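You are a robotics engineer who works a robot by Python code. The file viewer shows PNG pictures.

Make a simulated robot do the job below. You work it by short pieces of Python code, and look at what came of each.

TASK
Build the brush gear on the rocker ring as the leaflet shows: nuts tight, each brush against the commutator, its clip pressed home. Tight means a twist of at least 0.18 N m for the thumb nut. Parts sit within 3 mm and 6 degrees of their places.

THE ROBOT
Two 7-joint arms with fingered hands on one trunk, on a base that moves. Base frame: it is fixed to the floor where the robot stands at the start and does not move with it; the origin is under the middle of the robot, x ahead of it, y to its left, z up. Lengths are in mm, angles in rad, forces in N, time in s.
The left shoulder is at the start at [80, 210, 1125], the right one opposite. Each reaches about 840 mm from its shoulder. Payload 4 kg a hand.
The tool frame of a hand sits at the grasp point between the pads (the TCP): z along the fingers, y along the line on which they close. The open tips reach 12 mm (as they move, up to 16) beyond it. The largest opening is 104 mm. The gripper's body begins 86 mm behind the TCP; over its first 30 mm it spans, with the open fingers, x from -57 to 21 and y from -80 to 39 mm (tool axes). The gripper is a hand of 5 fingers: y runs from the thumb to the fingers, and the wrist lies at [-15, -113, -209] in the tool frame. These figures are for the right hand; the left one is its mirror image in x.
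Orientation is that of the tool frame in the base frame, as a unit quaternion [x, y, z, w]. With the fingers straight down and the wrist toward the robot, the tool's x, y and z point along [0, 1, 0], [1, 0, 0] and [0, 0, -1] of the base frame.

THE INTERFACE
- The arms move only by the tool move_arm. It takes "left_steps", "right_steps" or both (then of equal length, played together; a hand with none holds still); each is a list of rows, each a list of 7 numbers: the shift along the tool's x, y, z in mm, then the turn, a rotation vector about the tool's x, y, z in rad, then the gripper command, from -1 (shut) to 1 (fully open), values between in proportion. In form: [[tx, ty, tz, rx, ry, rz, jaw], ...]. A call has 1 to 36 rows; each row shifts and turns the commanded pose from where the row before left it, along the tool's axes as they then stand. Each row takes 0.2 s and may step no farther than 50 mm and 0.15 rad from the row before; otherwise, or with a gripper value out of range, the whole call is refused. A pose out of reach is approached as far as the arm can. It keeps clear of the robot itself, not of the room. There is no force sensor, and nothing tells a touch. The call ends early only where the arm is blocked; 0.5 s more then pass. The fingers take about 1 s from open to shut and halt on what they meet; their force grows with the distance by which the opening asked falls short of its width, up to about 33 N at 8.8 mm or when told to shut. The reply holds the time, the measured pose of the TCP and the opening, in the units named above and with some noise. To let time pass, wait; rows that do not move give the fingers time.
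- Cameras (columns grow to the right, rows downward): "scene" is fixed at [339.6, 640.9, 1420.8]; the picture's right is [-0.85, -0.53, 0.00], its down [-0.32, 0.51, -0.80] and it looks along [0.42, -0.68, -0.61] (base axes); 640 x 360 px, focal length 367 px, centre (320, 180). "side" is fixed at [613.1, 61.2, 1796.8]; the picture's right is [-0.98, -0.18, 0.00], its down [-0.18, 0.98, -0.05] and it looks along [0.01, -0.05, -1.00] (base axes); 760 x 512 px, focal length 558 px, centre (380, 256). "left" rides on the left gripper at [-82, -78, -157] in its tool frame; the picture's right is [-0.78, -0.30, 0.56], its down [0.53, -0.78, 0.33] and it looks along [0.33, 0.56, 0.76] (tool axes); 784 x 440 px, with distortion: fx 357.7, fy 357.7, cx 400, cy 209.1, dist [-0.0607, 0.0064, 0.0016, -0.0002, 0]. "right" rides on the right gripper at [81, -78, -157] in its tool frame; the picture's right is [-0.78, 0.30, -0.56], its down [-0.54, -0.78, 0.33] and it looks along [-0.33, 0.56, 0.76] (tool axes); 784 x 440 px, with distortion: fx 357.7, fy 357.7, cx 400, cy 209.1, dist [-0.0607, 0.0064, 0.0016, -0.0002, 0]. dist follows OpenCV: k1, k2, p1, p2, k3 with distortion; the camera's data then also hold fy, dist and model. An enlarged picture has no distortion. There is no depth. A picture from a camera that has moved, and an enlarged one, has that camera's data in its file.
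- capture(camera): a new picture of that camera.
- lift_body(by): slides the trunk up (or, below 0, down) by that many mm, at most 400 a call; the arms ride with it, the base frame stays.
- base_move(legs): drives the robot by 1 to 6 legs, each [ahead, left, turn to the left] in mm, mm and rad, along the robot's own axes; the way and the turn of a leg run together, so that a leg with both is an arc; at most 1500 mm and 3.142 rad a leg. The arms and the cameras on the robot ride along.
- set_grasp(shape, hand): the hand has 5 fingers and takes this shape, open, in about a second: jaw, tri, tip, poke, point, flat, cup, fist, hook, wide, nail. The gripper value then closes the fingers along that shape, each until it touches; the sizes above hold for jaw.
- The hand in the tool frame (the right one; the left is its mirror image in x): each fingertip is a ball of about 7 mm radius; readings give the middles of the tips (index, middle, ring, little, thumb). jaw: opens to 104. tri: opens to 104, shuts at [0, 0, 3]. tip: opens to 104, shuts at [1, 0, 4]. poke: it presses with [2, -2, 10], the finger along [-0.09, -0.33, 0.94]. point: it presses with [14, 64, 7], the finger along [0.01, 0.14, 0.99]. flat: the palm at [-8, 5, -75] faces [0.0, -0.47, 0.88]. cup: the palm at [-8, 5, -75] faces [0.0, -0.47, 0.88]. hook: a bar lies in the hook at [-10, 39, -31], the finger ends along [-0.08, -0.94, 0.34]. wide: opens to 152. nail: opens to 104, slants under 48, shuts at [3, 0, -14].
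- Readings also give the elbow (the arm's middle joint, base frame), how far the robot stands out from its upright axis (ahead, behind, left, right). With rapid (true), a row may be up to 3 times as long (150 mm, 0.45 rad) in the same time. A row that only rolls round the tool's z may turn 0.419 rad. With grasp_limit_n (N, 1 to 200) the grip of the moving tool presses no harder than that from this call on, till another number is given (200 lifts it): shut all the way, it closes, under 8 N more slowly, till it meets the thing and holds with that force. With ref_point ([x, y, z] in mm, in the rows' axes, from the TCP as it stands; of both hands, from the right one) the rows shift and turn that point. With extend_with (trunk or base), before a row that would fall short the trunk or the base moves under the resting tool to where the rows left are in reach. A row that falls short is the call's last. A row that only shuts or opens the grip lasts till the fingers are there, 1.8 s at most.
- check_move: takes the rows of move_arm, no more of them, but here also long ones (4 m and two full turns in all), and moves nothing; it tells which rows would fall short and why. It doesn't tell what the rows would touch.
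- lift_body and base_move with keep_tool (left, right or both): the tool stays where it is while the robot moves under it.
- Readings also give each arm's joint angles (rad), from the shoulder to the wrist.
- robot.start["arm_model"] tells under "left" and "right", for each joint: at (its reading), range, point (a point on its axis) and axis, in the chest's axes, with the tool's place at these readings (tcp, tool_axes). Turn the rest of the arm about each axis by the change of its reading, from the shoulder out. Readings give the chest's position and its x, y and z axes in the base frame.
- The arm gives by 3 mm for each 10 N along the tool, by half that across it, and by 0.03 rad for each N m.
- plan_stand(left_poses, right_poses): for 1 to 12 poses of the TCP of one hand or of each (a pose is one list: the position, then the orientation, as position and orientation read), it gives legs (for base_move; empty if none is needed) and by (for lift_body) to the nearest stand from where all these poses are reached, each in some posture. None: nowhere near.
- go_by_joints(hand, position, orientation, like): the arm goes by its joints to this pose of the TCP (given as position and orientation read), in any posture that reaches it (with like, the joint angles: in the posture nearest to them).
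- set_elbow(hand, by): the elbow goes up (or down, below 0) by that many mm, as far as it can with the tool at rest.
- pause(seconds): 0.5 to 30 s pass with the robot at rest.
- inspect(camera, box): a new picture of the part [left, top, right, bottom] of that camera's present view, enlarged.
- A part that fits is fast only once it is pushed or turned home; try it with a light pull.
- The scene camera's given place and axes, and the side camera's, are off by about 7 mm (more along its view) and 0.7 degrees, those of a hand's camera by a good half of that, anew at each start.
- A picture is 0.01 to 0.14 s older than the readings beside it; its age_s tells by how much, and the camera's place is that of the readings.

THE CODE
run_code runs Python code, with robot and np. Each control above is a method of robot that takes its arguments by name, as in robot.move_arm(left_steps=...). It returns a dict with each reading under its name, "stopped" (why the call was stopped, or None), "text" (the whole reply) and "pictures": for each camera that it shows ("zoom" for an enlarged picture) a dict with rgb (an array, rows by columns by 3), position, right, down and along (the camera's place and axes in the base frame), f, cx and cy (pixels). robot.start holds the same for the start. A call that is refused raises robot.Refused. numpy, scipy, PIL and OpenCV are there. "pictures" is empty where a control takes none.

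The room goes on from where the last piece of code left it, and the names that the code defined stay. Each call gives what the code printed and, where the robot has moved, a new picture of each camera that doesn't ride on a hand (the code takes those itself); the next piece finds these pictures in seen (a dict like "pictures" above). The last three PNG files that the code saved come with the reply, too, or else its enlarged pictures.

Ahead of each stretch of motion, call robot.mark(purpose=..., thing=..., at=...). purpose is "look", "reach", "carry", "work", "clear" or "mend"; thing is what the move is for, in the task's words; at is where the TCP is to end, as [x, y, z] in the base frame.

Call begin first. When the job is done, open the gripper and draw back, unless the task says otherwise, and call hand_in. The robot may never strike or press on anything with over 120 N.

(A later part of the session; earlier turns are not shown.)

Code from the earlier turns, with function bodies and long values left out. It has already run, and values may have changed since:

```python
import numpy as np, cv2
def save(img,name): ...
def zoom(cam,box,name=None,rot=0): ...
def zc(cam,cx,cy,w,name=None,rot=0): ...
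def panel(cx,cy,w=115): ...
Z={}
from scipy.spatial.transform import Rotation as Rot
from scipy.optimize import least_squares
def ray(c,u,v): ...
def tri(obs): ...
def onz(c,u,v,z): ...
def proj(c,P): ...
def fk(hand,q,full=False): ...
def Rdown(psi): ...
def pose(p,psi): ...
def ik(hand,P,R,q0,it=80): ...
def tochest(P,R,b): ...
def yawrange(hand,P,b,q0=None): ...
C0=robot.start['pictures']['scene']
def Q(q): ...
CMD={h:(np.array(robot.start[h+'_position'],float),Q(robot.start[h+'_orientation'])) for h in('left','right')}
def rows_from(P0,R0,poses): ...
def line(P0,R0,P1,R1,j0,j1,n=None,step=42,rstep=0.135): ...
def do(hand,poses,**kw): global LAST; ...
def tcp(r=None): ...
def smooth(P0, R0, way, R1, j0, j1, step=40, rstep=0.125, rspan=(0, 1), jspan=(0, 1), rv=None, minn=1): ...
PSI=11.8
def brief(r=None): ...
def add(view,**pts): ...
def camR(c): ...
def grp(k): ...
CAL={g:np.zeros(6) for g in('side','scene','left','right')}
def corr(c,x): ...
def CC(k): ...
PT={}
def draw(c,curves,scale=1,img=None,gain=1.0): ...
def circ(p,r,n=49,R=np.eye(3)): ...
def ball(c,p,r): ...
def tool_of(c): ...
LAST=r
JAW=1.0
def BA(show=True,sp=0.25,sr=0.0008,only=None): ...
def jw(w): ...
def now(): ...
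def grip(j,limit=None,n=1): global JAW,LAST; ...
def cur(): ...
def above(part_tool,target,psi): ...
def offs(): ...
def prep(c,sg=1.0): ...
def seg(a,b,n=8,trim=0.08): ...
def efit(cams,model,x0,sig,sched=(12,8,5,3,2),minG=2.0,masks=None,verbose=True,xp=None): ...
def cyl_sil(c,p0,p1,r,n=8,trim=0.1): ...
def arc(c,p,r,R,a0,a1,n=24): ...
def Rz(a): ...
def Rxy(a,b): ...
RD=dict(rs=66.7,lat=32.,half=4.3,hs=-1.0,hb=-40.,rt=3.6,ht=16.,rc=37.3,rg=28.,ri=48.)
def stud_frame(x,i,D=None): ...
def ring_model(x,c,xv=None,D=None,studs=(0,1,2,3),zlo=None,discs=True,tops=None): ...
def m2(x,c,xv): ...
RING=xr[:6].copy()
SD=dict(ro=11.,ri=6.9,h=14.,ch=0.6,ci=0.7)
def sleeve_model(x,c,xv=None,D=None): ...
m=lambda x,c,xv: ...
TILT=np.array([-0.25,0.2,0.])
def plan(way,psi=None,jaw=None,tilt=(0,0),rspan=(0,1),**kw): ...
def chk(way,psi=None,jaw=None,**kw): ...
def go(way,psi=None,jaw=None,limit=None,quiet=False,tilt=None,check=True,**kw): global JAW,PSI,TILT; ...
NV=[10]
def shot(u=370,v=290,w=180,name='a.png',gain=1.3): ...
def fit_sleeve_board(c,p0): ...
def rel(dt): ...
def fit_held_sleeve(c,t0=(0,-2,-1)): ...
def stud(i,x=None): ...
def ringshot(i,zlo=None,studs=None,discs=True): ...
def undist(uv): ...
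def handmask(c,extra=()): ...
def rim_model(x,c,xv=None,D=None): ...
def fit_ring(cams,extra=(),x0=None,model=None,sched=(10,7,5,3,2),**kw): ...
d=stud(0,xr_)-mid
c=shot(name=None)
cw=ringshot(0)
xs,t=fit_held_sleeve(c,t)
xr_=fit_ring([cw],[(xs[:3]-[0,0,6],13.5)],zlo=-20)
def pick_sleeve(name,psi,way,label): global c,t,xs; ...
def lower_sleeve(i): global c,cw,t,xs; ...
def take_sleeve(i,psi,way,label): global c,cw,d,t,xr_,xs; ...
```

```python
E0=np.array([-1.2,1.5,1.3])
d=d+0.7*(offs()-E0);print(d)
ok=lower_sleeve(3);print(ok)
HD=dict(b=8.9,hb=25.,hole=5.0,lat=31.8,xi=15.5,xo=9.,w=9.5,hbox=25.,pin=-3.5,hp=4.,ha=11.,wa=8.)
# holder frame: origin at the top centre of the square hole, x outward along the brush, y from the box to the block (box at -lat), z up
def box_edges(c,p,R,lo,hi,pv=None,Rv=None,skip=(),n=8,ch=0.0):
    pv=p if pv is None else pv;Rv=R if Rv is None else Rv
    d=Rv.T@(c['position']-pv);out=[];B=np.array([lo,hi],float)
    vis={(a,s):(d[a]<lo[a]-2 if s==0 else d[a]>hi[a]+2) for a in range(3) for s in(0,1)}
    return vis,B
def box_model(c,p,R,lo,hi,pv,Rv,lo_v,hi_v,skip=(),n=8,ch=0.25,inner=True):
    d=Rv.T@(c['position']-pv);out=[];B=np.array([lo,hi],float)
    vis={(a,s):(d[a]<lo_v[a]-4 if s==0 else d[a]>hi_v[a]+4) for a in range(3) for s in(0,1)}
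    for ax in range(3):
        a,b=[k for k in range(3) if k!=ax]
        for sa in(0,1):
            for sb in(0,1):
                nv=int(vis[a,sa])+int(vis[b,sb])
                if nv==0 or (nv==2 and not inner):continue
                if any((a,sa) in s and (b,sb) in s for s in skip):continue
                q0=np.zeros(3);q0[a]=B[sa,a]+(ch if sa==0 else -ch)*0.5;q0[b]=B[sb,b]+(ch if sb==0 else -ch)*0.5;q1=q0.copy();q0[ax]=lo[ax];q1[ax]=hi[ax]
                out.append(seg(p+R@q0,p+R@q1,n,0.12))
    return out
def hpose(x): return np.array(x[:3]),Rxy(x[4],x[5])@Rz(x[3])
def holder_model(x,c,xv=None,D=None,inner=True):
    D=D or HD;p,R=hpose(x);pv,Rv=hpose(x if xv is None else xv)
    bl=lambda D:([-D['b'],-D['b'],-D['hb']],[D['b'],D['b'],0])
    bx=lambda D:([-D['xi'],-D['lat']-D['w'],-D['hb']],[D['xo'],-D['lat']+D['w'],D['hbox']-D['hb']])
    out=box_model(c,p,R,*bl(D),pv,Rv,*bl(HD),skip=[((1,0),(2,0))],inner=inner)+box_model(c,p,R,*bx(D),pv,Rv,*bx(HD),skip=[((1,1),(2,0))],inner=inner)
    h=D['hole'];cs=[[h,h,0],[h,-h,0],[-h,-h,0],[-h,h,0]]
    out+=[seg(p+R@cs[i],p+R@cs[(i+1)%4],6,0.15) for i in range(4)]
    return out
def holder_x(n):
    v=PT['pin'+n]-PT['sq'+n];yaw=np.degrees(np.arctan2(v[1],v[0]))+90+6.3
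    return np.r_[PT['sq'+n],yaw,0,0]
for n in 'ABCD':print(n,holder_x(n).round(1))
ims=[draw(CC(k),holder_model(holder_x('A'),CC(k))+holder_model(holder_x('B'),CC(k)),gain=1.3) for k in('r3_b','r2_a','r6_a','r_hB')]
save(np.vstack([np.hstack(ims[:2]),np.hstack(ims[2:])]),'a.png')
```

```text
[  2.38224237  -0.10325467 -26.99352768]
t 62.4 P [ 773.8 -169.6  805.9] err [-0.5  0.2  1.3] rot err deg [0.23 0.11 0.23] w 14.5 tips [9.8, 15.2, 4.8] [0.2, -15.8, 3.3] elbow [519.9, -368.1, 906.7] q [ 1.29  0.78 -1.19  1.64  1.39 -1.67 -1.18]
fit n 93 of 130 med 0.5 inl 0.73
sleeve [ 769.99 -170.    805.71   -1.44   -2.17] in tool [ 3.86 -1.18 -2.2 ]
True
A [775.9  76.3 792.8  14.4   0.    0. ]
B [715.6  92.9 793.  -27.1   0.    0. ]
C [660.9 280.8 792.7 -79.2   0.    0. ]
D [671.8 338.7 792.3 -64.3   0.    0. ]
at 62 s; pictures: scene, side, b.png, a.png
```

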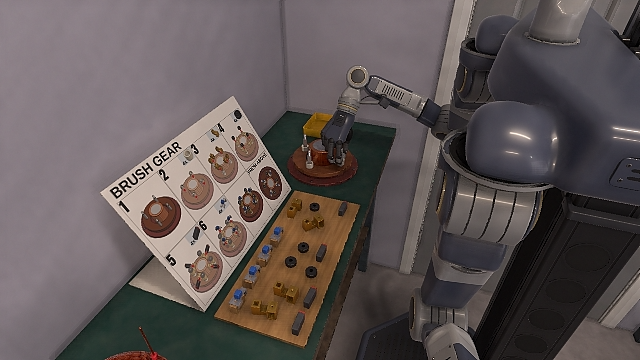

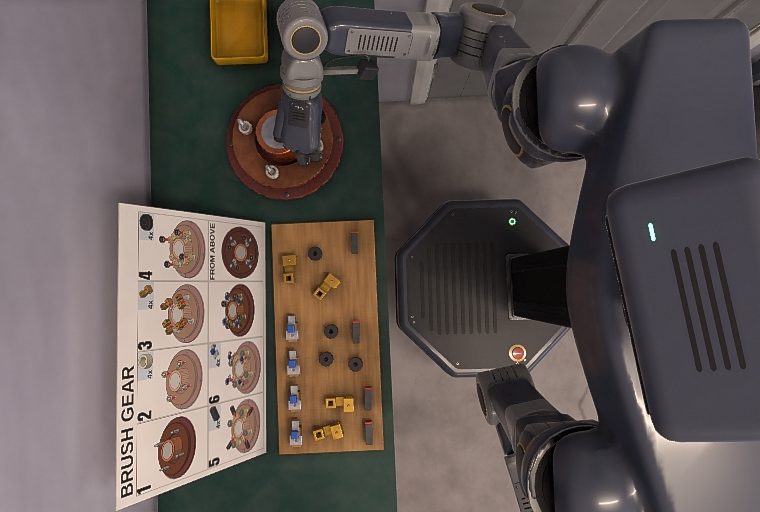

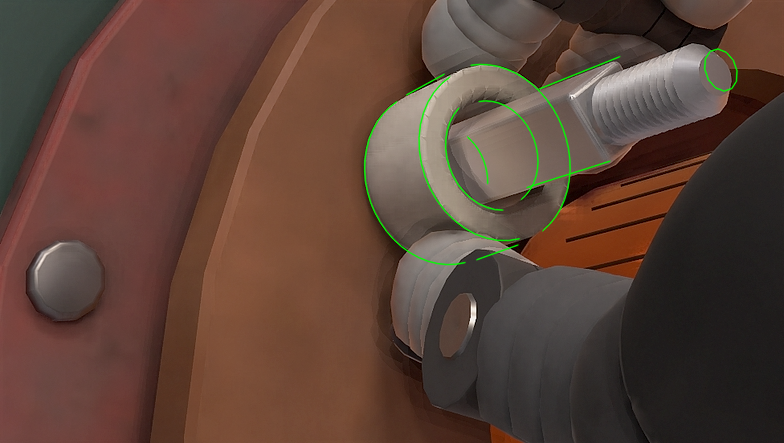

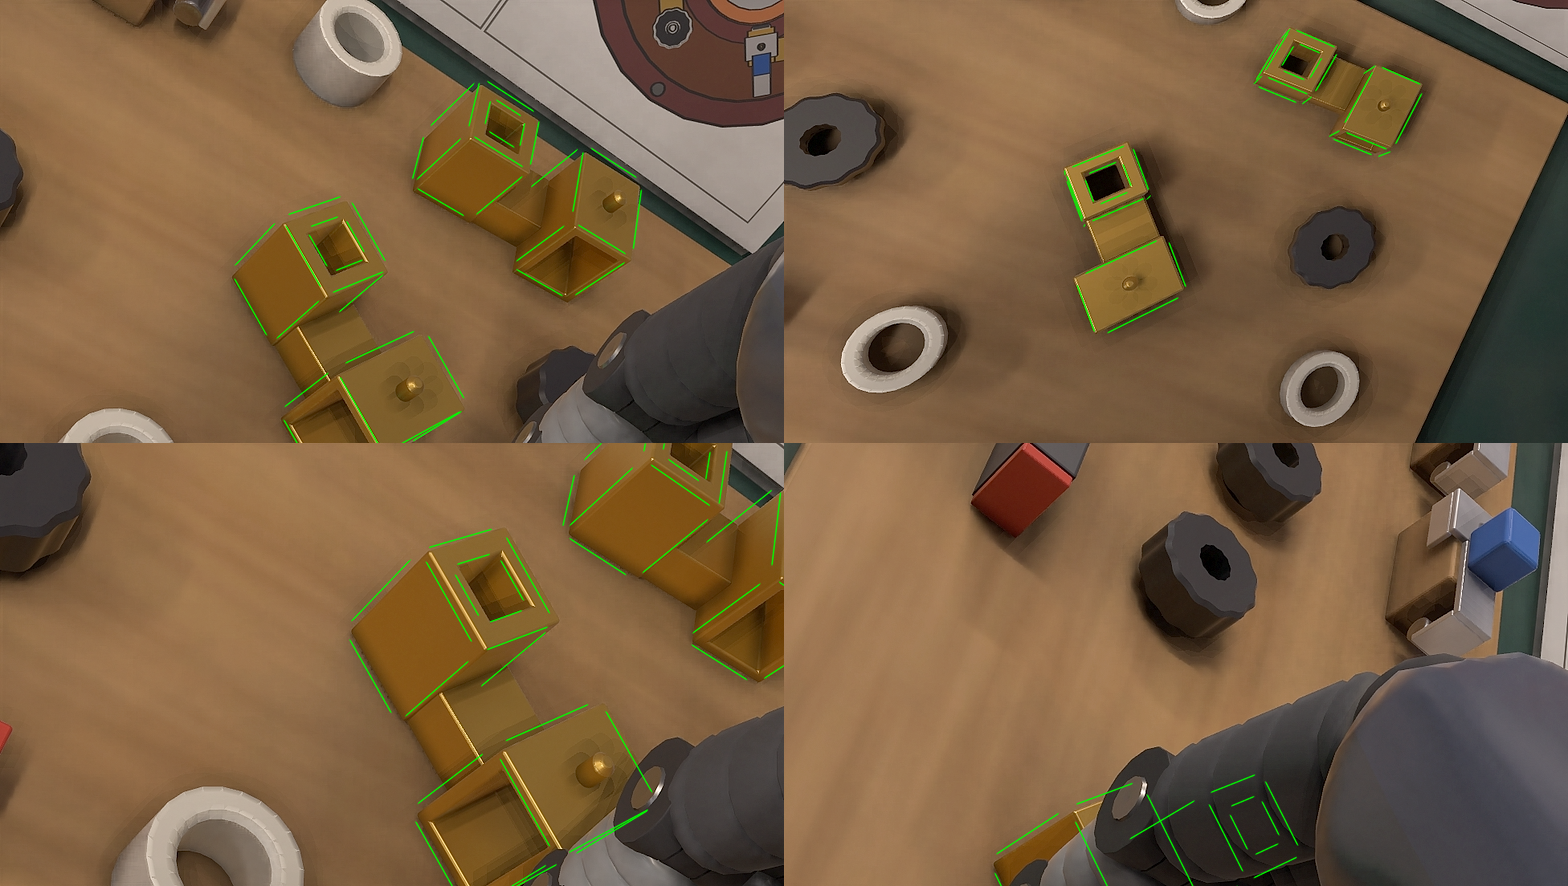

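```python
hk=['b','hb','hole','lat','xi','xo','w','hbox']
acc=[];ims=[]
for k,n,zz in(('r3_b','A',792.8),('r3_b','B',793),('r6_a','B',793.5),('r2_a','B',793),('r2_a','A',793),('r_b2','C',793),('r6_c','A',793.5)):
    c=CC(k);m=lambda x,c,xv:holder_model(x[:6],c,xv[:6],dict(HD,**dict(zip(hk,x[6:]))))
    x=efit([c],lambda x,c,xv:holder_model(x,c,xv),holder_x(n),[1.5,1.5,1,3,.1,.1],sched=(10,7,5,3),verbose=False)
    x=efit([c],m,np.r_[x,[HD[q] for q in hk]],[1,1,.3,2,.1,.1]+[.5,1,.4,.7,.7,.7,.5,1],sched=(5,3,2))
    print(k,n,x.round(2));acc.append(x[6:]);ims.append(draw(c,m(x,c,x),gain=1.3))
print(dict(zip(hk,np.median(acc,0).round(2))))
save(np.vstack([np.hstack([ims[1],ims[2]]),np.hstack([ims[5],ims[6]])]),'a.png')
```

```text
fit n 158 of 160 med 0.22 inl 0.99
r3_b A [776.59  75.17 790.88  14.77  -0.     0.04   8.67  25.4    4.81  32.09  15.51   8.54   9.03  25.3 ]
fit n 127 of 144 med 0.23 inl 0.98
r3_b B [715.57  92.25 791.87 -26.38   0.01   0.01   8.63  25.32   4.8   31.79  14.78   8.63   9.14  24.66]
fit n 127 of 144 med 0.24 inl 0.92
r6_a B [715.72  92.36 793.83 -26.56  -0.     0.01   8.62  25.64   4.78  32.14  15.49   8.48   9.36  25.38]
fit n 120 of 120 med 0.39 inl 0.92
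r2_a B [716.15  94.   792.22 -27.04  -0.02  -0.04   8.53  25.03   4.81  32.05  15.68   8.41   8.95  24.9 ]
fit n 160 of 160 med 0.29 inl 0.94
r2_a A [776.43  77.06 791.81  14.51  -0.02   0.01   8.65  25.24   4.83  31.96  15.45   8.58   9.07  25.24]
fit n 159 of 160 med 0.22 inl 0.97
r_b2 C [661.54 281.43 791.89 -78.47  -0.02   0.01   8.68  25.09   4.81  32.03  15.86   8.05   9.08  25.39]
fit n 131 of 160 med 0.46 inl 0.94
r6_c A [777.49  75.33 792.76  14.83  -0.03   0.06   8.74  25.64   4.75  32.37  15.47   8.8    9.12  25.43]
{'b': np.float64(8.65), 'hb': np.float64(25.32), 'hole': np.float64(4.81), 'lat': np.float64(32.05), 'xi': np.float64(15.49), 'xo': np.float64(8.54), 'w': np.float64(9.08), 'hbox': np.float64(25.3)}
at 62 s; pictures: a.png
```

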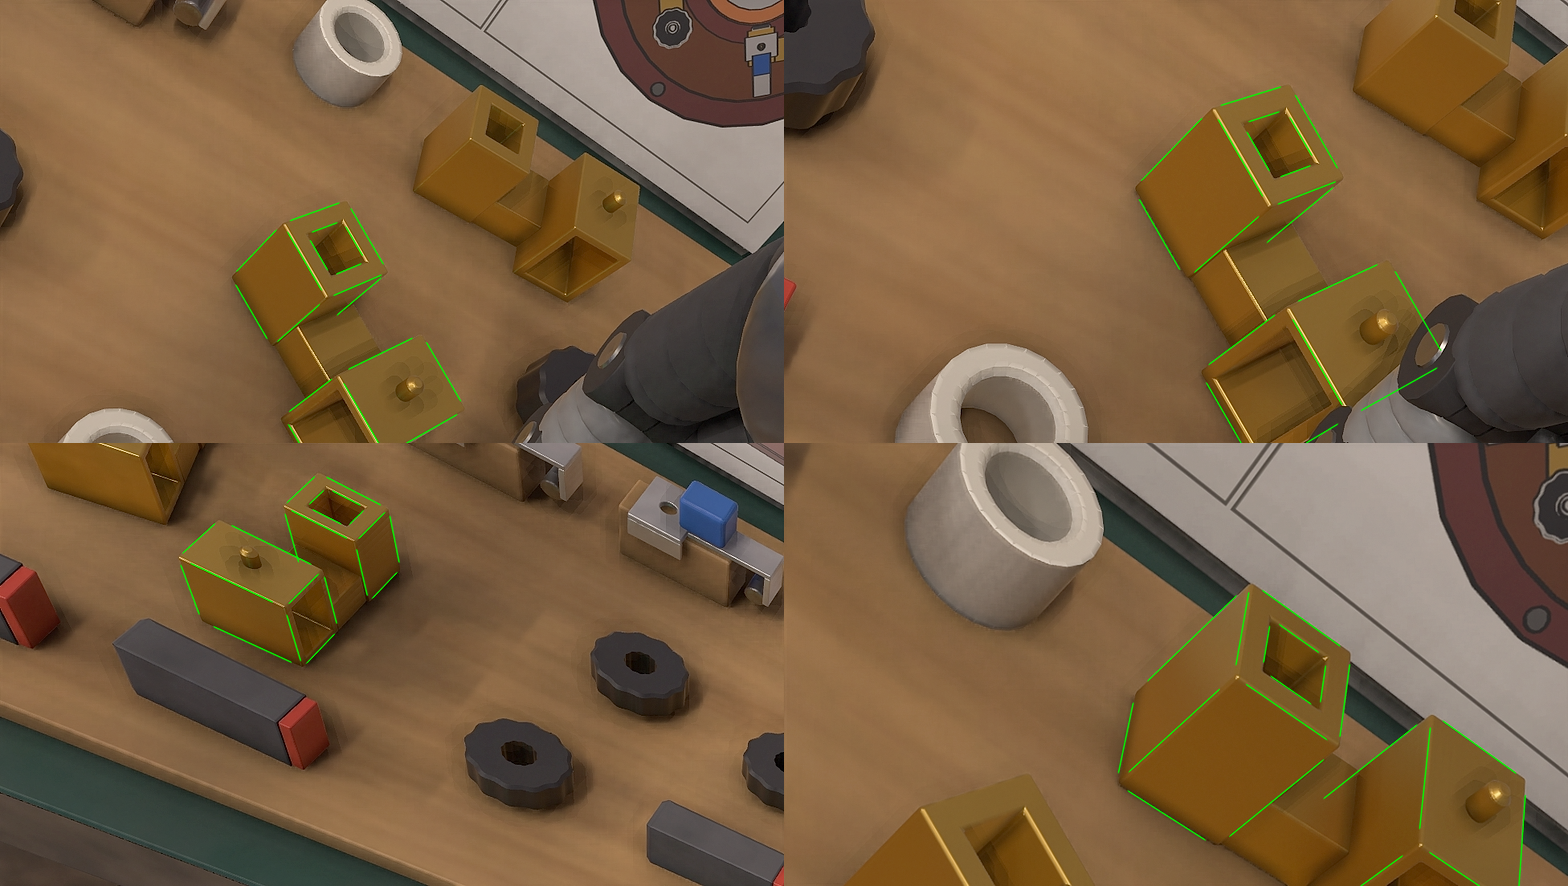

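```python
HD.update({k:float(v) for k,v in zip(hk,np.median(acc,0))});HD.update(lat=32.0,hbox=HD['hb']);RD['lat']=32.0
HX={'A':np.array([776.6,75.8,792.3,14.7,0,0]),'B':np.array([715.8,92.6,792.5,-26.6,0,0]),'C':np.array([661.3,281.2,792.3,-78.5,0,0]),'D':np.array([671.8,338.7,792.3,-64.3,0,0])}
def in_tool(x):
    P,R=tool_of(Z['r%d'%NV[0]]);p,Rh=hpose(x);return R.T@(p-P),R.T@Rh
def wrap(a): return (a+180)%360-180
def fit_holder(cams,x0,sig=(2.5,2.5,1,3,.15,.15),sched=(20,14,9,6,4,2)):
    x=efit(cams,holder_model,x0,sig,sched=sched,masks=[handmask(k) for k in cams]);tp,tR=in_tool(x);print('holder',x.round(2),'in tool',tp.round(2),'yaw-psi',round(wrap(x[3]-PSI),2));return x
def hover_holder(n,psi,way,label,gx=0.0,gy=-16.2,w=62):
    global c,xh
    p,R=hpose(HX[n]);tg=p+R@[gx,gy,22]-E0*[1,1,0]
    robot.mark(purpose='reach',thing=label,at=[tg[0],tg[1],789])
    go(way+[tg+[0,0,45],tg],psi,jw(w),jspan=(0.25,0.6),rspan=(0.25,0.9))
    c=shot(370,285,230,name=None);xh=fit_holder([c],HX[n]);save(draw(c,holder_model(xh,c),gain=1.3),'a.png')
robot.mark(purpose='clear',thing='fourth sleeve',at=list(cur()+[0,0,70]))
grip(jw(31),200)
hover_holder('B',63.4,[cur()+[0,0,85],(735,-20,880)],'first brush holder')
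zc('scene',322,158,106.7,'b.png');
```

```text
grip w 31.9 [[8.9, 23.5, 3.7], [-8.6, 22.6, 4.1], [-0.3, -24.2, 2.4]] None
t 66.5 P [706.8  78.3 815.3] err [-2.9  1.7  0.8] rot err deg [ 0.17 -0.28 -0.11] w 62.3 tips [8.9, 37.9, 3.6] [0.5, -40.0, 3.1] elbow [584.6, -285.3, 885.7] q [ 0.73  0.65 -1.42  2.    0.66 -1.35  0.09]
fit n 155 of 160 med 0.35 inl 0.88
holder [717.48  93.13 790.85 -26.8    0.02  -0.02] in tool [-2.27 19.22 24.57] yaw-psi -90.2
at 67 s; pictures: scene, side, a.png, b.png
```

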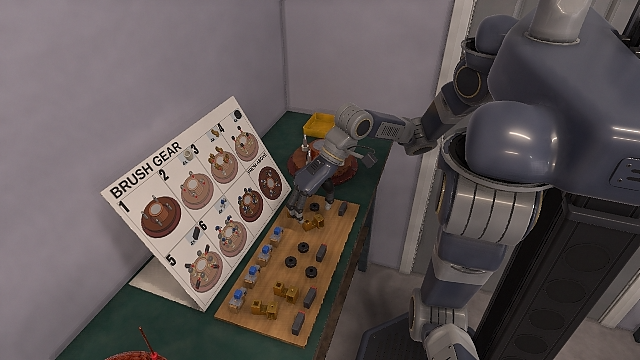

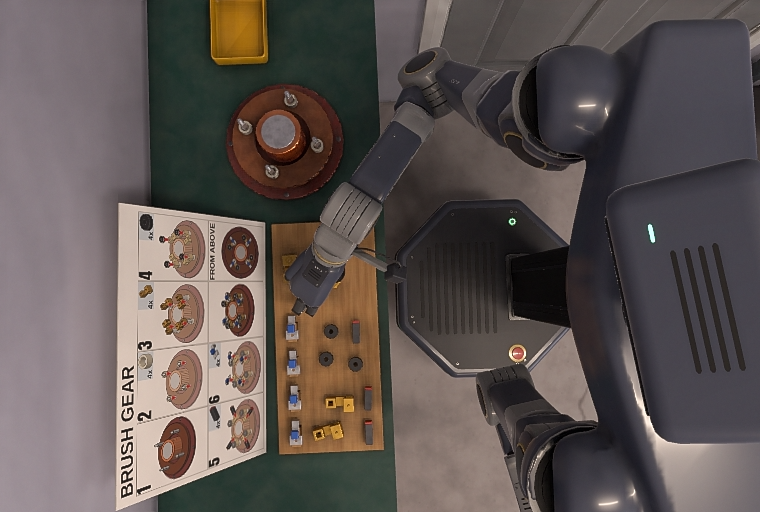

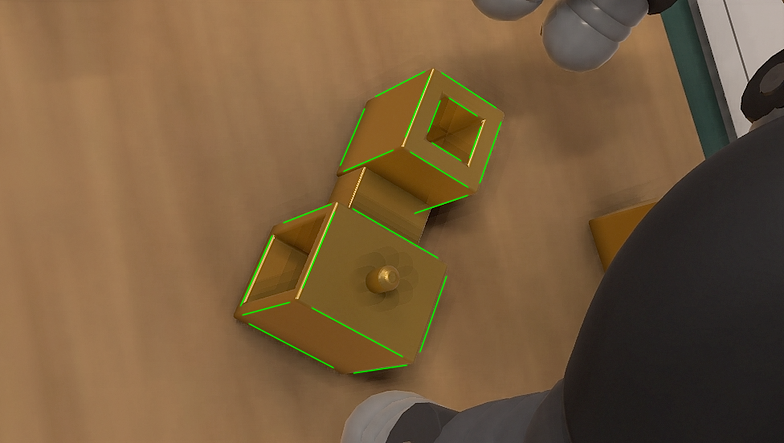

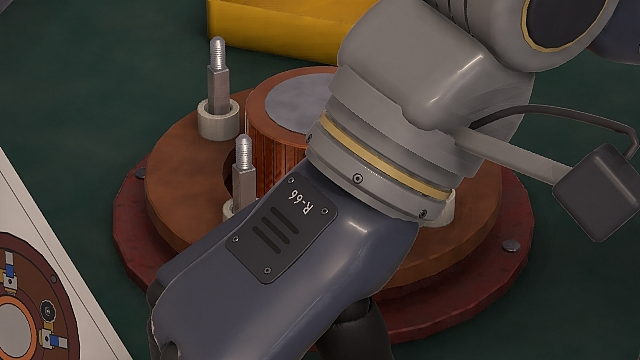

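```python
def sink(tp,want,n=5,k=0.6,zfrac=0.35):
    dt=np.array(tp)-want;dw=CMD['right'][1]@dt+k*(offs()-E0)
    p=cur()+dw
    go([[p[0],p[1],cur()[2]+dw[2]*zfrac],p],minn=n)
xh=fit_holder([c],xh*[1,1,0,1,1,1]+[0,0,792,0,0,0],sig=(2.5,2.5,.05,3,.15,.15),sched=(8,5,3,2))
sink(in_tool(xh)[0],[0.1,15.2,-3.5])
c=shot(385,280,200,name=None);xh=fit_holder([c],xh,sig=(2.5,2.5,.7,3,.15,.15));i1=draw(c,holder_model(xh,c),gain=1.3)
grip(jw(42),12)
c=shot(385,280,200,name=None);xh=fit_holder([c],xh,sig=(2.5,2.5,.7,4,2,2));save(np.vstack([i1,draw(c,holder_model(xh,c),gain=1.3)]),'a.png')
```

```text
fit n 152 of 160 med 0.35 inl 0.84
holder [716.75  92.8  792.   -26.74  -0.03   0.  ] in tool [-1.77 18.6  23.42] yaw-psi -90.14
t 67.8 P [711.6  80.3 790.3] err [-0.3  1.4  3. ] rot err deg [ 0.17 -0.28  0.  ] w 62.3 tips [8.9, 37.9, 3.6] [0.5, -40.0, 3.1] elbow [573.2, -286.3, 879.7] q [ 0.78  0.61 -1.49  1.95  0.62 -1.27  0.06]
fit n 150 of 160 med 0.45 inl 0.79
holder [716.66  94.58 791.32 -27.23  -0.03   0.02] in tool [-0.36 15.3  -1.95] yaw-psi -90.63
grip w 43.6 [[8.3, 29.4, 4.1], [-8.5, 29.2, 4.1], [-0.3, -31.2, 2.7]] None
fit n 101 of 160 med 0.4 inl 0.76
holder [716.6   95.37 791.15 -27.11   0.16   0.38] in tool [ 0.17 16.   -1.43] yaw-psi -90.51
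at 69 s; pictures: scene, side, a.png
```

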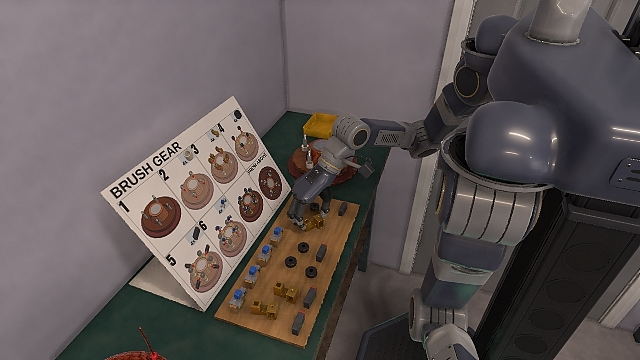

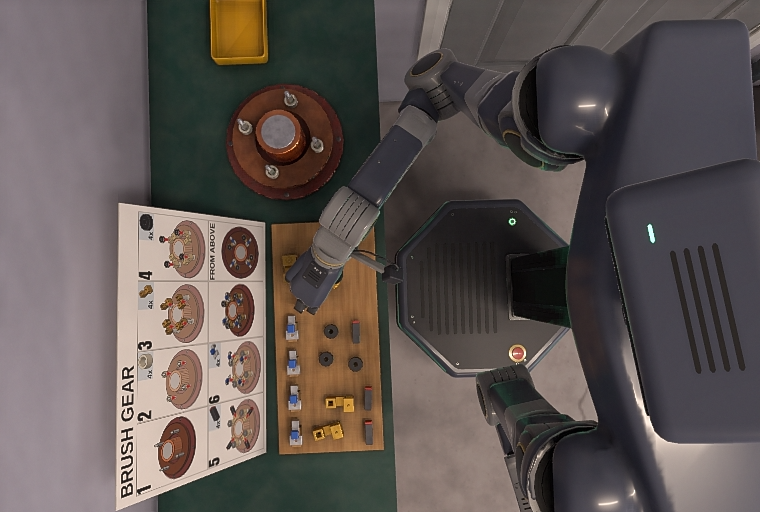

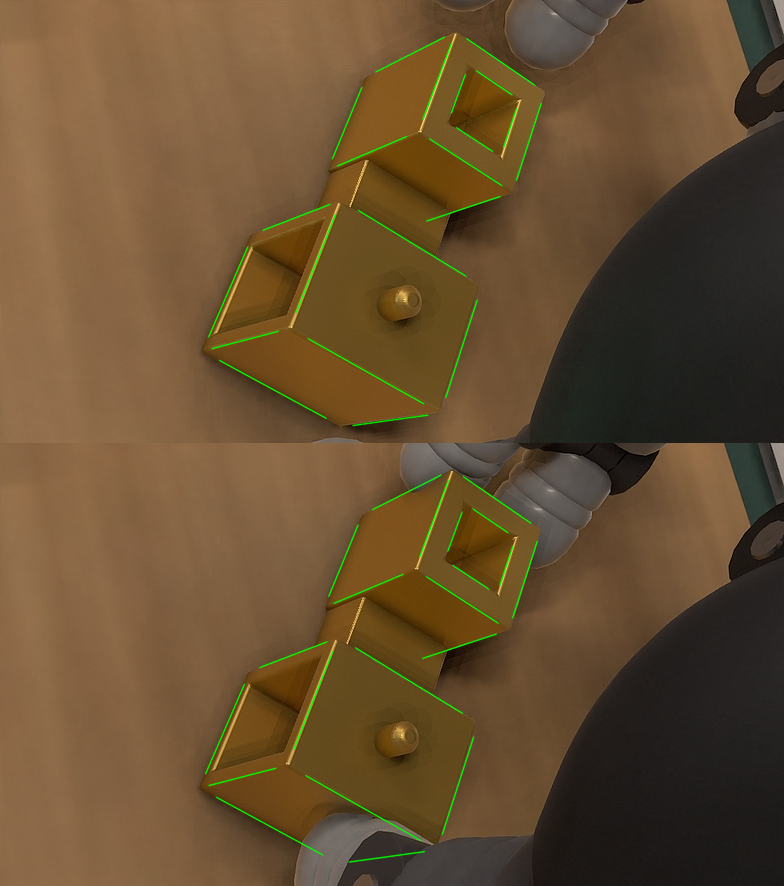

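```python
def syaw(i,x=None):
    R=stud_frame(RING if x is None else x,i)[1];return np.degrees(np.arctan2(R[1,0],R[0,0]))
def from_tool(tp,tR):
    P,R=tool_of(Z['r%d'%NV[0]]);Rh=R@tR;yaw=np.degrees(np.arctan2(Rh[1,0],Rh[0,0]));rv=np.degrees(Rot.from_matrix(Rh@Rz(yaw).T).as_rotvec());return np.r_[P+R@tp,yaw,rv[:2]]
def holder_spheres(x):
    p,R=hpose(x);return [(p+R@q,r) for q,r in(([0,0,-7],13.5),([0,0,-18],13.5),([0,-16,-19],11),([-3.5,-32,-8],16.5),([-3.5,-32,-18],16.5))]
def look_holder(i,zlo=-24,discs=True):
    global c,cw,xh,xr_,d,TP,TR_
    c=shot(365,280,200,name=None);cw=ringshot(i)
    xh=fit_holder([c],from_tool(TP,TR_),sig=(2,2,.7,4,3,3),sched=(14,9,6,4,2));TP,TR_=in_tool(xh)
    ex=holder_spheres(xh)
    xr_=fit_ring([cw],ex,sched=(8,6,4,3,2),zlo=zlo,discs=discs);xr_=fit_ring([cw,c],ex,x0=xr_,sched=(4,3,2),zlo=zlo,discs=discs)
    save(np.vstack([draw(k,ring_model(xr_,k,zlo=zlo,discs=discs)+holder_model(xh,k),gain=1.3) for k in(c,cw)]),'a.png')
    p,R=hpose(xh);d=stud(i,xr_)-(p+R@[0,0,-HD['hb']]);print('stud - hole bottom',d.round(2),'in tool',(Rdown(PSI).T@d).round(2),'yaw err',round(wrap(syaw(i,xr_)-xh[3]),2),'tilt',(xh[4:]-xr_[4:]).round(2))
def carry_holder(i,way,label,near):
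    global TP,TR_
    TP,TR_=in_tool(xh);psi=PSI+wrap(syaw(i)-xh[3]);psi=near+wrap(psi-near)
    tg=above(TP,stud(i)+[0,0,RD['ht']+4+HD['hb']],psi)-E0*[1,1,0]
    robot.mark(purpose='carry',thing=label+' onto its stud',at=[tg[0],tg[1],829])
    go([cur()+[0,0,70]]+way+[tg+[0,0,22],tg+[0,0,8],tg],psi,rspan=(0.2,0.85),step=36)
    look_holder(i)
carry_holder(1,[(790,-40,895)],'first brush holder',58)
zc('scene',305,135,80,'b.png');
```

```text
t 72.6 P [ 896.  -191.7  872.5] err [ 0.3  1.7 -1.6] rot err deg [ 0.    0.   -0.27] w 43.6 tips [9.1, 30.3, 3.6] [-0.3, -31.2, 2.7] elbow [587.8, -376.8, 951.0] q [ 1.07  1.   -0.97  1.44  1.29 -1.49 -0.7 ]
fit n 41 of 160 med 0.65 inl 0.78
holder [ 900.8  -181.36  874.49  -34.55   -2.94   -1.94] in tool [ 0.8  14.79 -1.41] yaw-psi -92.77
fit n 110 of 214 med 0.26 inl 0.94
ring [ 835.83 -174.93  831.13   86.4    -0.02    0.02]
fit n 160 of 428 med 0.39 inl 0.89
ring [ 835.84 -175.    831.22   86.38   -0.04    0.01]
stud - hole bottom [  0.75   3.46 -18.01] in tool [ 1.19  3.33 18.01] yaw err 2.26 tilt [-2.91 -1.95]
at 73 s; pictures: scene, side, a.png, b.png
```

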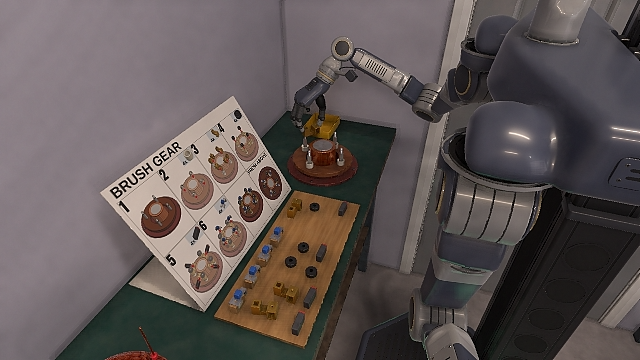

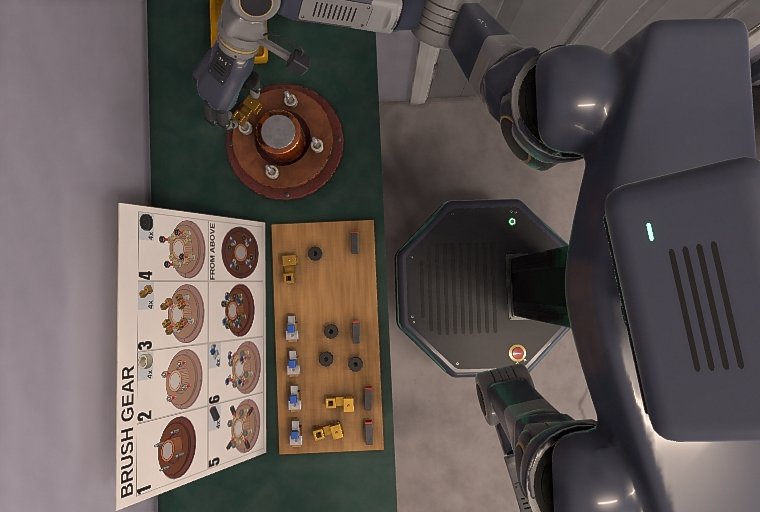

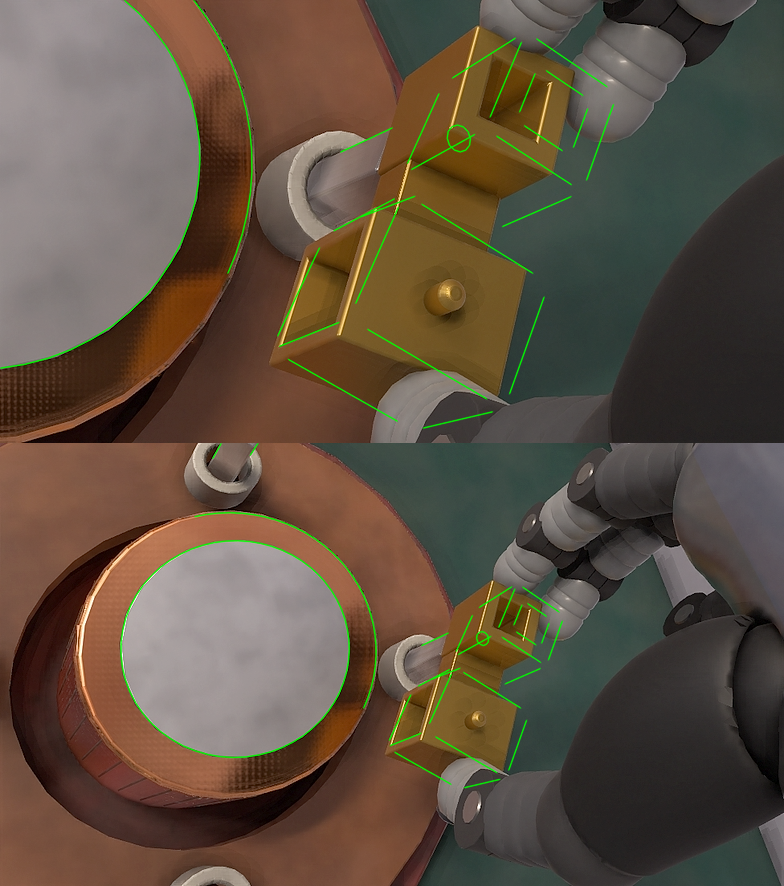

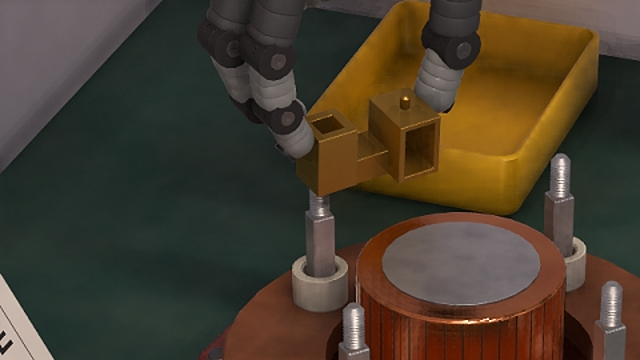

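```python
b=HD['b']
def pnp(c,pts,uv,x0,sig=(20,20,20,20,20,20)):
    f=lambda x:np.r_[(proj(c,hpose(x)[0]+np.array(pts)@hpose(x)[1].T)-uv).ravel(),(x-x0)/np.array(sig)]
    s=least_squares(f,x0);print('pnp rms',np.abs(s.fun[:-6]).mean().round(2));return s.x
x=pnp(c,[[-b,b,0],[b,b,0],[-b,-b,0],[-15.5,-22.9,0],[8.5,-22.9,0],[-15.5,-41.1,0],[-15.5,-41.1,-25.3]],np.array([(479,27),(574,70),(456,116),(376,209),(526,268),(340,337),(270,362)]),xh);print(x.round(2))
xh=fit_holder([c],x,sig=(2,2,2,4,3,3),sched=(9,6,4,2));TP,TR_=in_tool(xh)
cs=corr(zc('scene',305,135,80),CAL['scene']);co=corr(zc('side',250,115,100),CAL['side'])
save(np.vstack([draw(c,holder_model(xh,c),gain=1.3)[:,:760],np.pad(draw(cs,holder_model(xh,cs)+ring_model(xr_,cs,zlo=-24),gain=1.3),((0,0),(0,120),(0,0))),draw(co,holder_model(xh,co)+ring_model(xr_,co,zlo=-24),gain=1.3)]),'a.png')
print(LAST['right_fingertips'])
p,R=hpose(xh);d=stud(1,xr_)-(p+R@[0,0,-HD['hb']]);print(d)
```

```text
pnp rms 2.87
[ 899.35 -177.78  867.46  -25.92   -1.8    -3.42]
fit n 120 of 160 med 0.41 inl 0.72
holder [ 898.82 -178.15  868.03  -26.16   -3.1    -3.97] in tool [ 4.18 16.49  5.05] yaw-psi -84.38
[[9.1, 30.3, 3.6], [-8.5, 25.8, 4.3], [-25.1, -7.1, -58.8], [-36.1, -7.0, -65.0], [-0.3, -31.2, 2.7]]
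[  1.82398951   0.31517271 -11.59650006]
at 73 s; pictures: a.png
```

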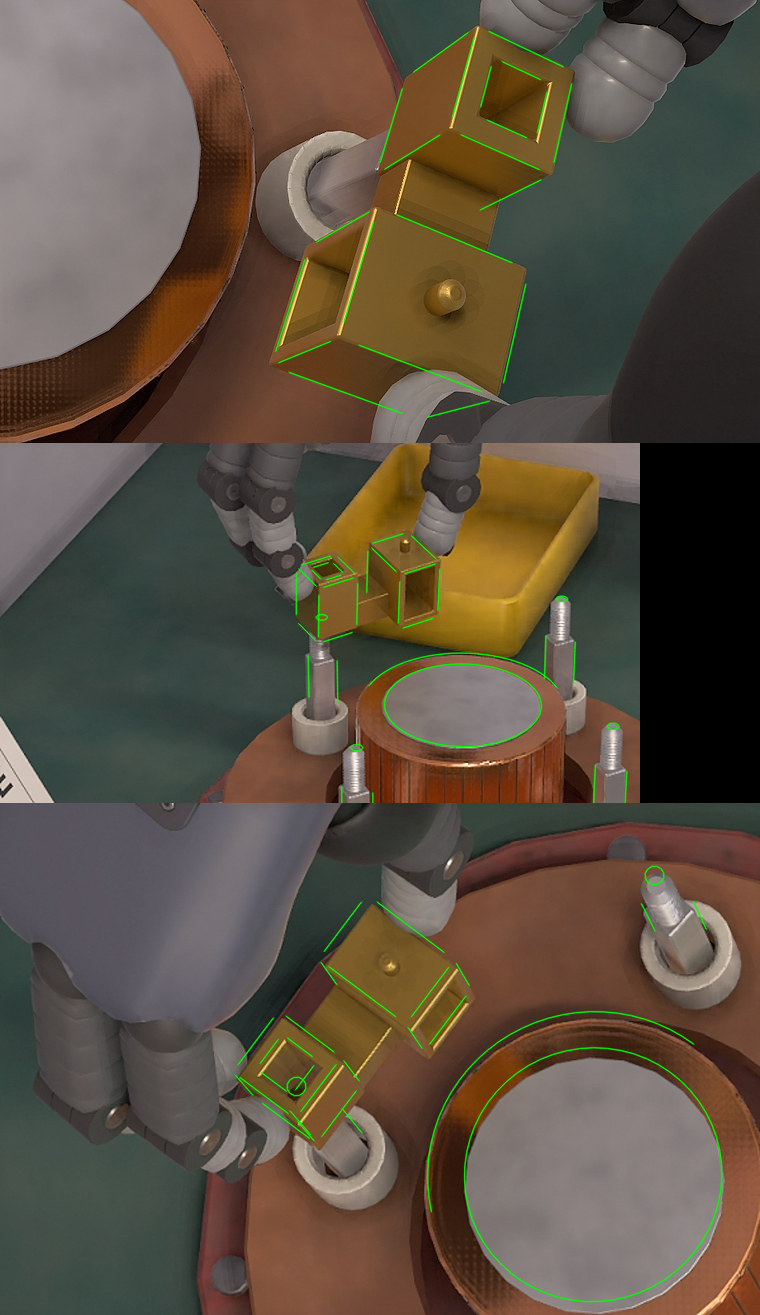

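```python
def reg(c,xr,model=None,mask=None,sched=(10,7,5,3,2),**kw):
    # shift a fixed camera so that the ring model at pose xr fits its picture
    m=model or (lambda x,c,xv:ring_model(x,c,xv,**kw))
    x=efit([c],m,xr,[3,3,3,.05,.02,.02],sched=sched,masks=[mask]);d=dict(c);d['position']=c['position']-(x[:3]-xr[:3]);print('reg',(x[:3]-xr[:3]).round(2));return d
cs=reg(corr(zc('scene',312,140,90),CAL['scene']),xr_,zlo=-24);co=reg(corr(zc('side',262,118,110),CAL['side']),xr_,zlo=-24)
x=efit([c,cs,co],holder_model,xh,(2,2,2,4,3,3),sched=(5,3,2),masks=[handmask(c),None,None]);print(x.round(2))
big=lambda k,cv:draw(k,cv,gain=1.3,scale=1)
save(np.vstack([draw(c,holder_model(x,c),gain=1.3)[:,:760],np.pad(big(cs,holder_model(x,cs)+ring_model(xr_,cs,zlo=-24)),((0,0),(0,120),(0,0))),big(co,holder_model(x,co)+ring_model(xr_,co,zlo=-24))]),'a.png')
p,R=hpose(x);d=stud(1,xr_)-(p+R@[0,0,-HD['hb']]);print(d,in_tool(x)[0])
zc('scene',303,139,30,'b.png');
```

```text
fit n 226 of 238 med 0.26 inl 0.96
reg [-1.94  4.54  2.53]
fit n 177 of 238 med 0.27 inl 0.91
reg [-1.2   2.96  2.19]
fit n 428 of 480 med 0.39 inl 0.86
[ 897.7  -178.49  869.77  -26.68   -3.15   -4.32]
[  2.79572105   0.66804935 -13.35482714] [ 4.95778803 15.60689071  3.30121233]
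at 73 s; pictures: a.png, b.png
```

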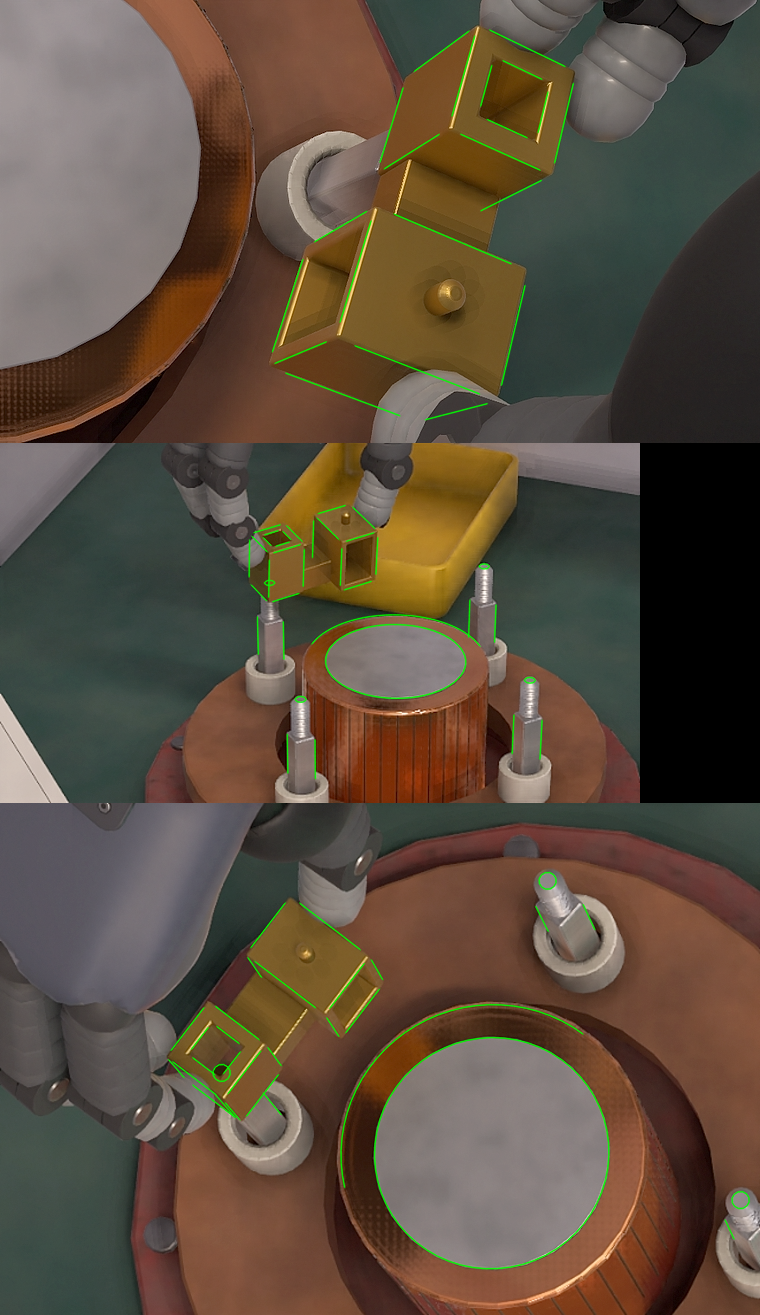

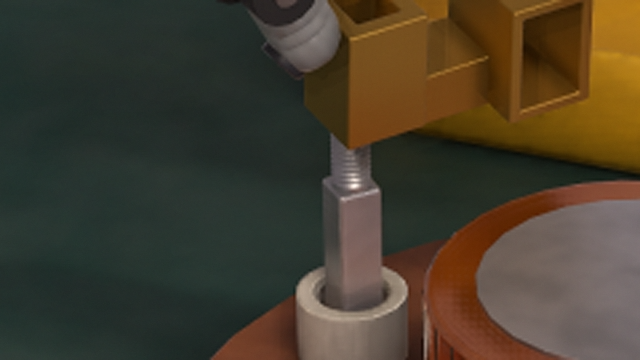

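```python
for k in HD: HD[k]*=0.991
RD['lat']=31.7
def adjust(x,pivot,dp,dyaw,dtilt,n=4,zfrac=None,**kw):
    # x is measured in the present picture's frame; turn the hand about pivot and shift by dp
    P,_=tool_of(Z['r%d'%NV[0]]);dR=Rxy(*dtilt)@Rz(dyaw)
    mv=np.array(dp)+(dR-np.eye(3))@(P-pivot);tg=cur()+mv
    way=[tg] if zfrac is None else [[tg[0],tg[1],cur()[2]+mv[2]*zfrac],tg]
    return go(way,PSI+dyaw,tilt=TILT[:2]+dtilt,minn=n,**kw)
xh=x;TP,TR_=in_tool(xh);piv=p+R@[0,0,-HD['hb']]
adjust(xh,piv,[2.4,0.6,-9],wrap(syaw(1,xr_)-xh[3]),-xh[4:6],n=6,zfrac=0.45)
def look_holder(i,zlo=-24,discs=True,fixed=True,sched=(20,14,9,6,4,2),x0=None):
    global c,cw,xh,xr_,d,TP,TR_,piv,cs,co
    c=shot(365,280,200,name=None);cw=ringshot(i)
    xh=fit_holder([c],from_tool(TP,TR_) if x0 is None else x0,sig=(3,3,2,5,4,4),sched=sched);TP,TR_=in_tool(xh)
    ex=holder_spheres(xh)
    xr_=fit_ring([cw],ex,sched=(8,6,4,3,2),zlo=zlo,discs=discs);xr_=fit_ring([cw,c],ex,x0=xr_,sched=(4,3,2),zlo=zlo,discs=discs)
    ims=[draw(k,ring_model(xr_,k,zlo=zlo,discs=discs)+holder_model(xh,k),gain=1.3) for k in(c,cw)]
    if fixed:
        u,v=proj(corr(C0,CAL['scene']),stud(i))[0];cs=corr(zc('scene',(u+322)/2,v-3,80),CAL['scene']);cs['position']=cs['position']-[-1.94,4.54,2.53]-(RING[:3]-xr_[:3])*-1*0
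        ims.append(np.pad(draw(cs,[],gain=1.3),((0,0),(0,144),(0,0))))
    save(np.vstack(ims),'a.png')
    p,R=hpose(xh);piv=p+R@[0,0,-HD['hb']];d=stud(i,xr_)-piv;print('stud - hole bottom',d.round(2),'in tool',(Rdown(PSI).T@d).round(2),'yaw err',round(wrap(syaw(i,xr_)-xh[3]),2),'tilt',(xh[4:]-xr_[4:]).round(2),'tips',np.array(LAST['right_fingertips'])[[0,1,4]].tolist())
look_holder(1)
```

```text
t 74.3 P [ 897.4 -193.8  866.4] err [-1.5 -0.1  1.6] rot err deg [ 0.37  0.06 -0.15] w 43.4 tips [8.9, 29.0, 3.6] [0.0, -29.8, 3.1] elbow [587.5, -370.0, 950.2] q [ 1.05  0.98 -0.96  1.38  1.3  -1.49 -0.62]
fit n 43 of 160 med 0.33 inl 0.88
holder [ 902.06 -178.14  863.99  -33.84   -8.73    2.57] in tool [ 7.58 14.65  3.2 ] yaw-psi -86.74
fit n 114 of 214 med 0.31 inl 0.91
ring [ 838.58 -175.1   832.42   86.28   -0.     -0.02]
fit n 157 of 428 med 0.28 inl 0.89
ring [ 838.57 -175.18  832.52   86.3    -0.02   -0.01]
stud - hole bottom [ 4.19  2.46 -6.69] in tool [-1.86  4.49  6.69] yaw err 1.77 tilt [-8.71  2.57] tips [[8.9, 29.0, 3.6], [-9.1, 28.9, 3.7], [0.0, -29.8, 3.1]]
at 74 s; pictures: scene, side, a.png
```

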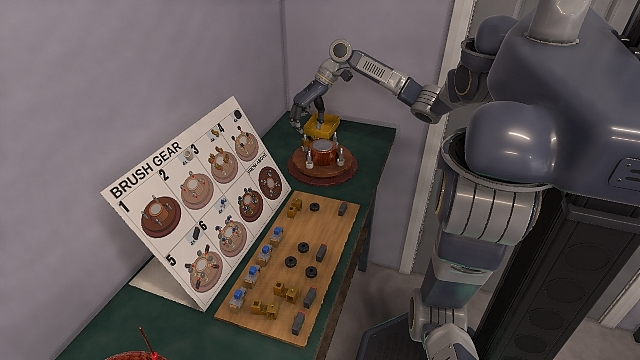

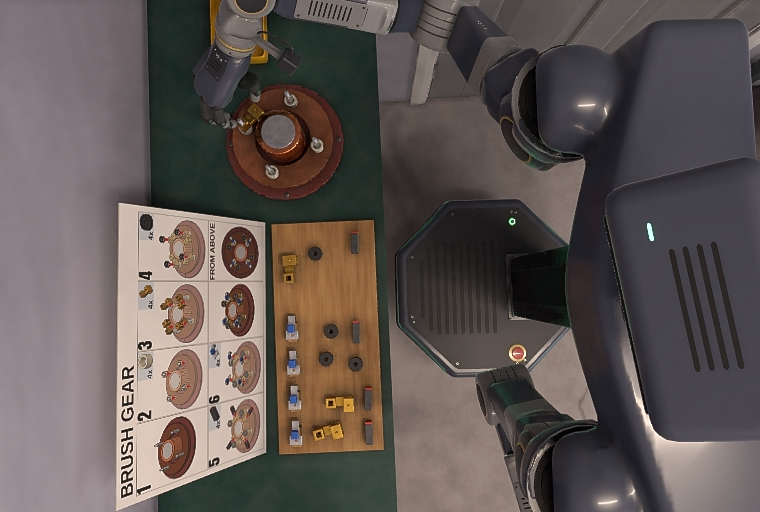

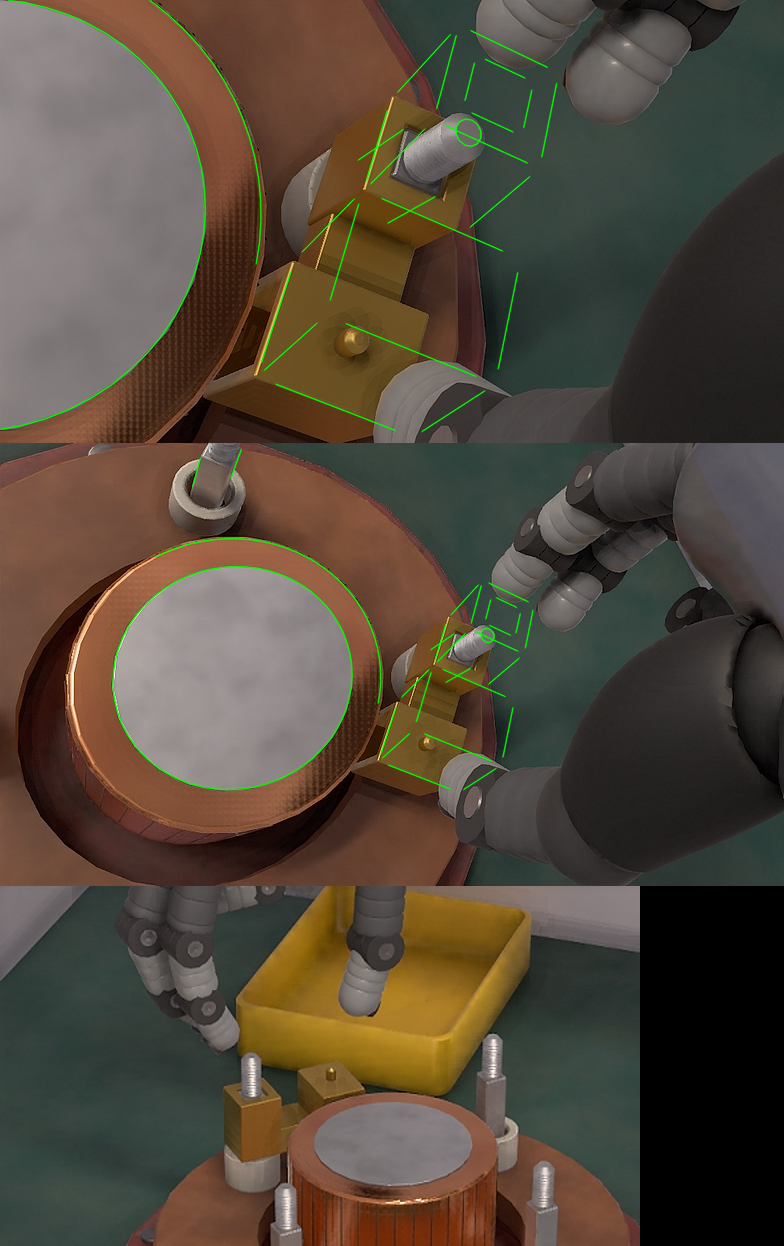

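```python
def seat_x(i,x): return np.r_[stud(i,x)+[0,0,RD['hb']+SD['h']+HD['hb']],syaw(i,x),x[4:6]]
x=fit_holder([c],seat_x(1,xr_),sig=(1,1,1.5,3,2,2),sched=(8,5,3,2));print('expected',seat_x(1,xr_).round(2))
cs=reg(corr(zc('scene',312,145,70),CAL['scene']),xr_,zlo=-24,studs=(0,2,3))
x2=efit([c,cs],holder_model,x,(1,1,1.5,3,2,2),sched=(4,3,2),masks=[handmask(c),None]);print(x2.round(2))
save(np.vstack([draw(c,holder_model(x2,c),gain=1.3),np.pad(draw(cs,holder_model(x2,cs),gain=1.3),((0,0),(0,144),(0,0)))]),'a.png')
```

```text
fit n 136 of 160 med 0.32 inl 0.82
holder [ 904.78 -179.94  832.09  -32.15    0.6     0.04] in tool [ 1.31 14.75 34.64] yaw-psi -85.05
expected [ 905.13 -179.48  831.45  -32.08   -0.02   -0.01]
fit n 201 of 201 med 0.49 inl 0.86
reg [-5.01  5.08  1.4 ]
fit n 278 of 320 med 0.51 inl 0.75
[ 905.16 -179.81  831.18  -32.13    0.5     0.03]
at 74 s; pictures: a.png
```

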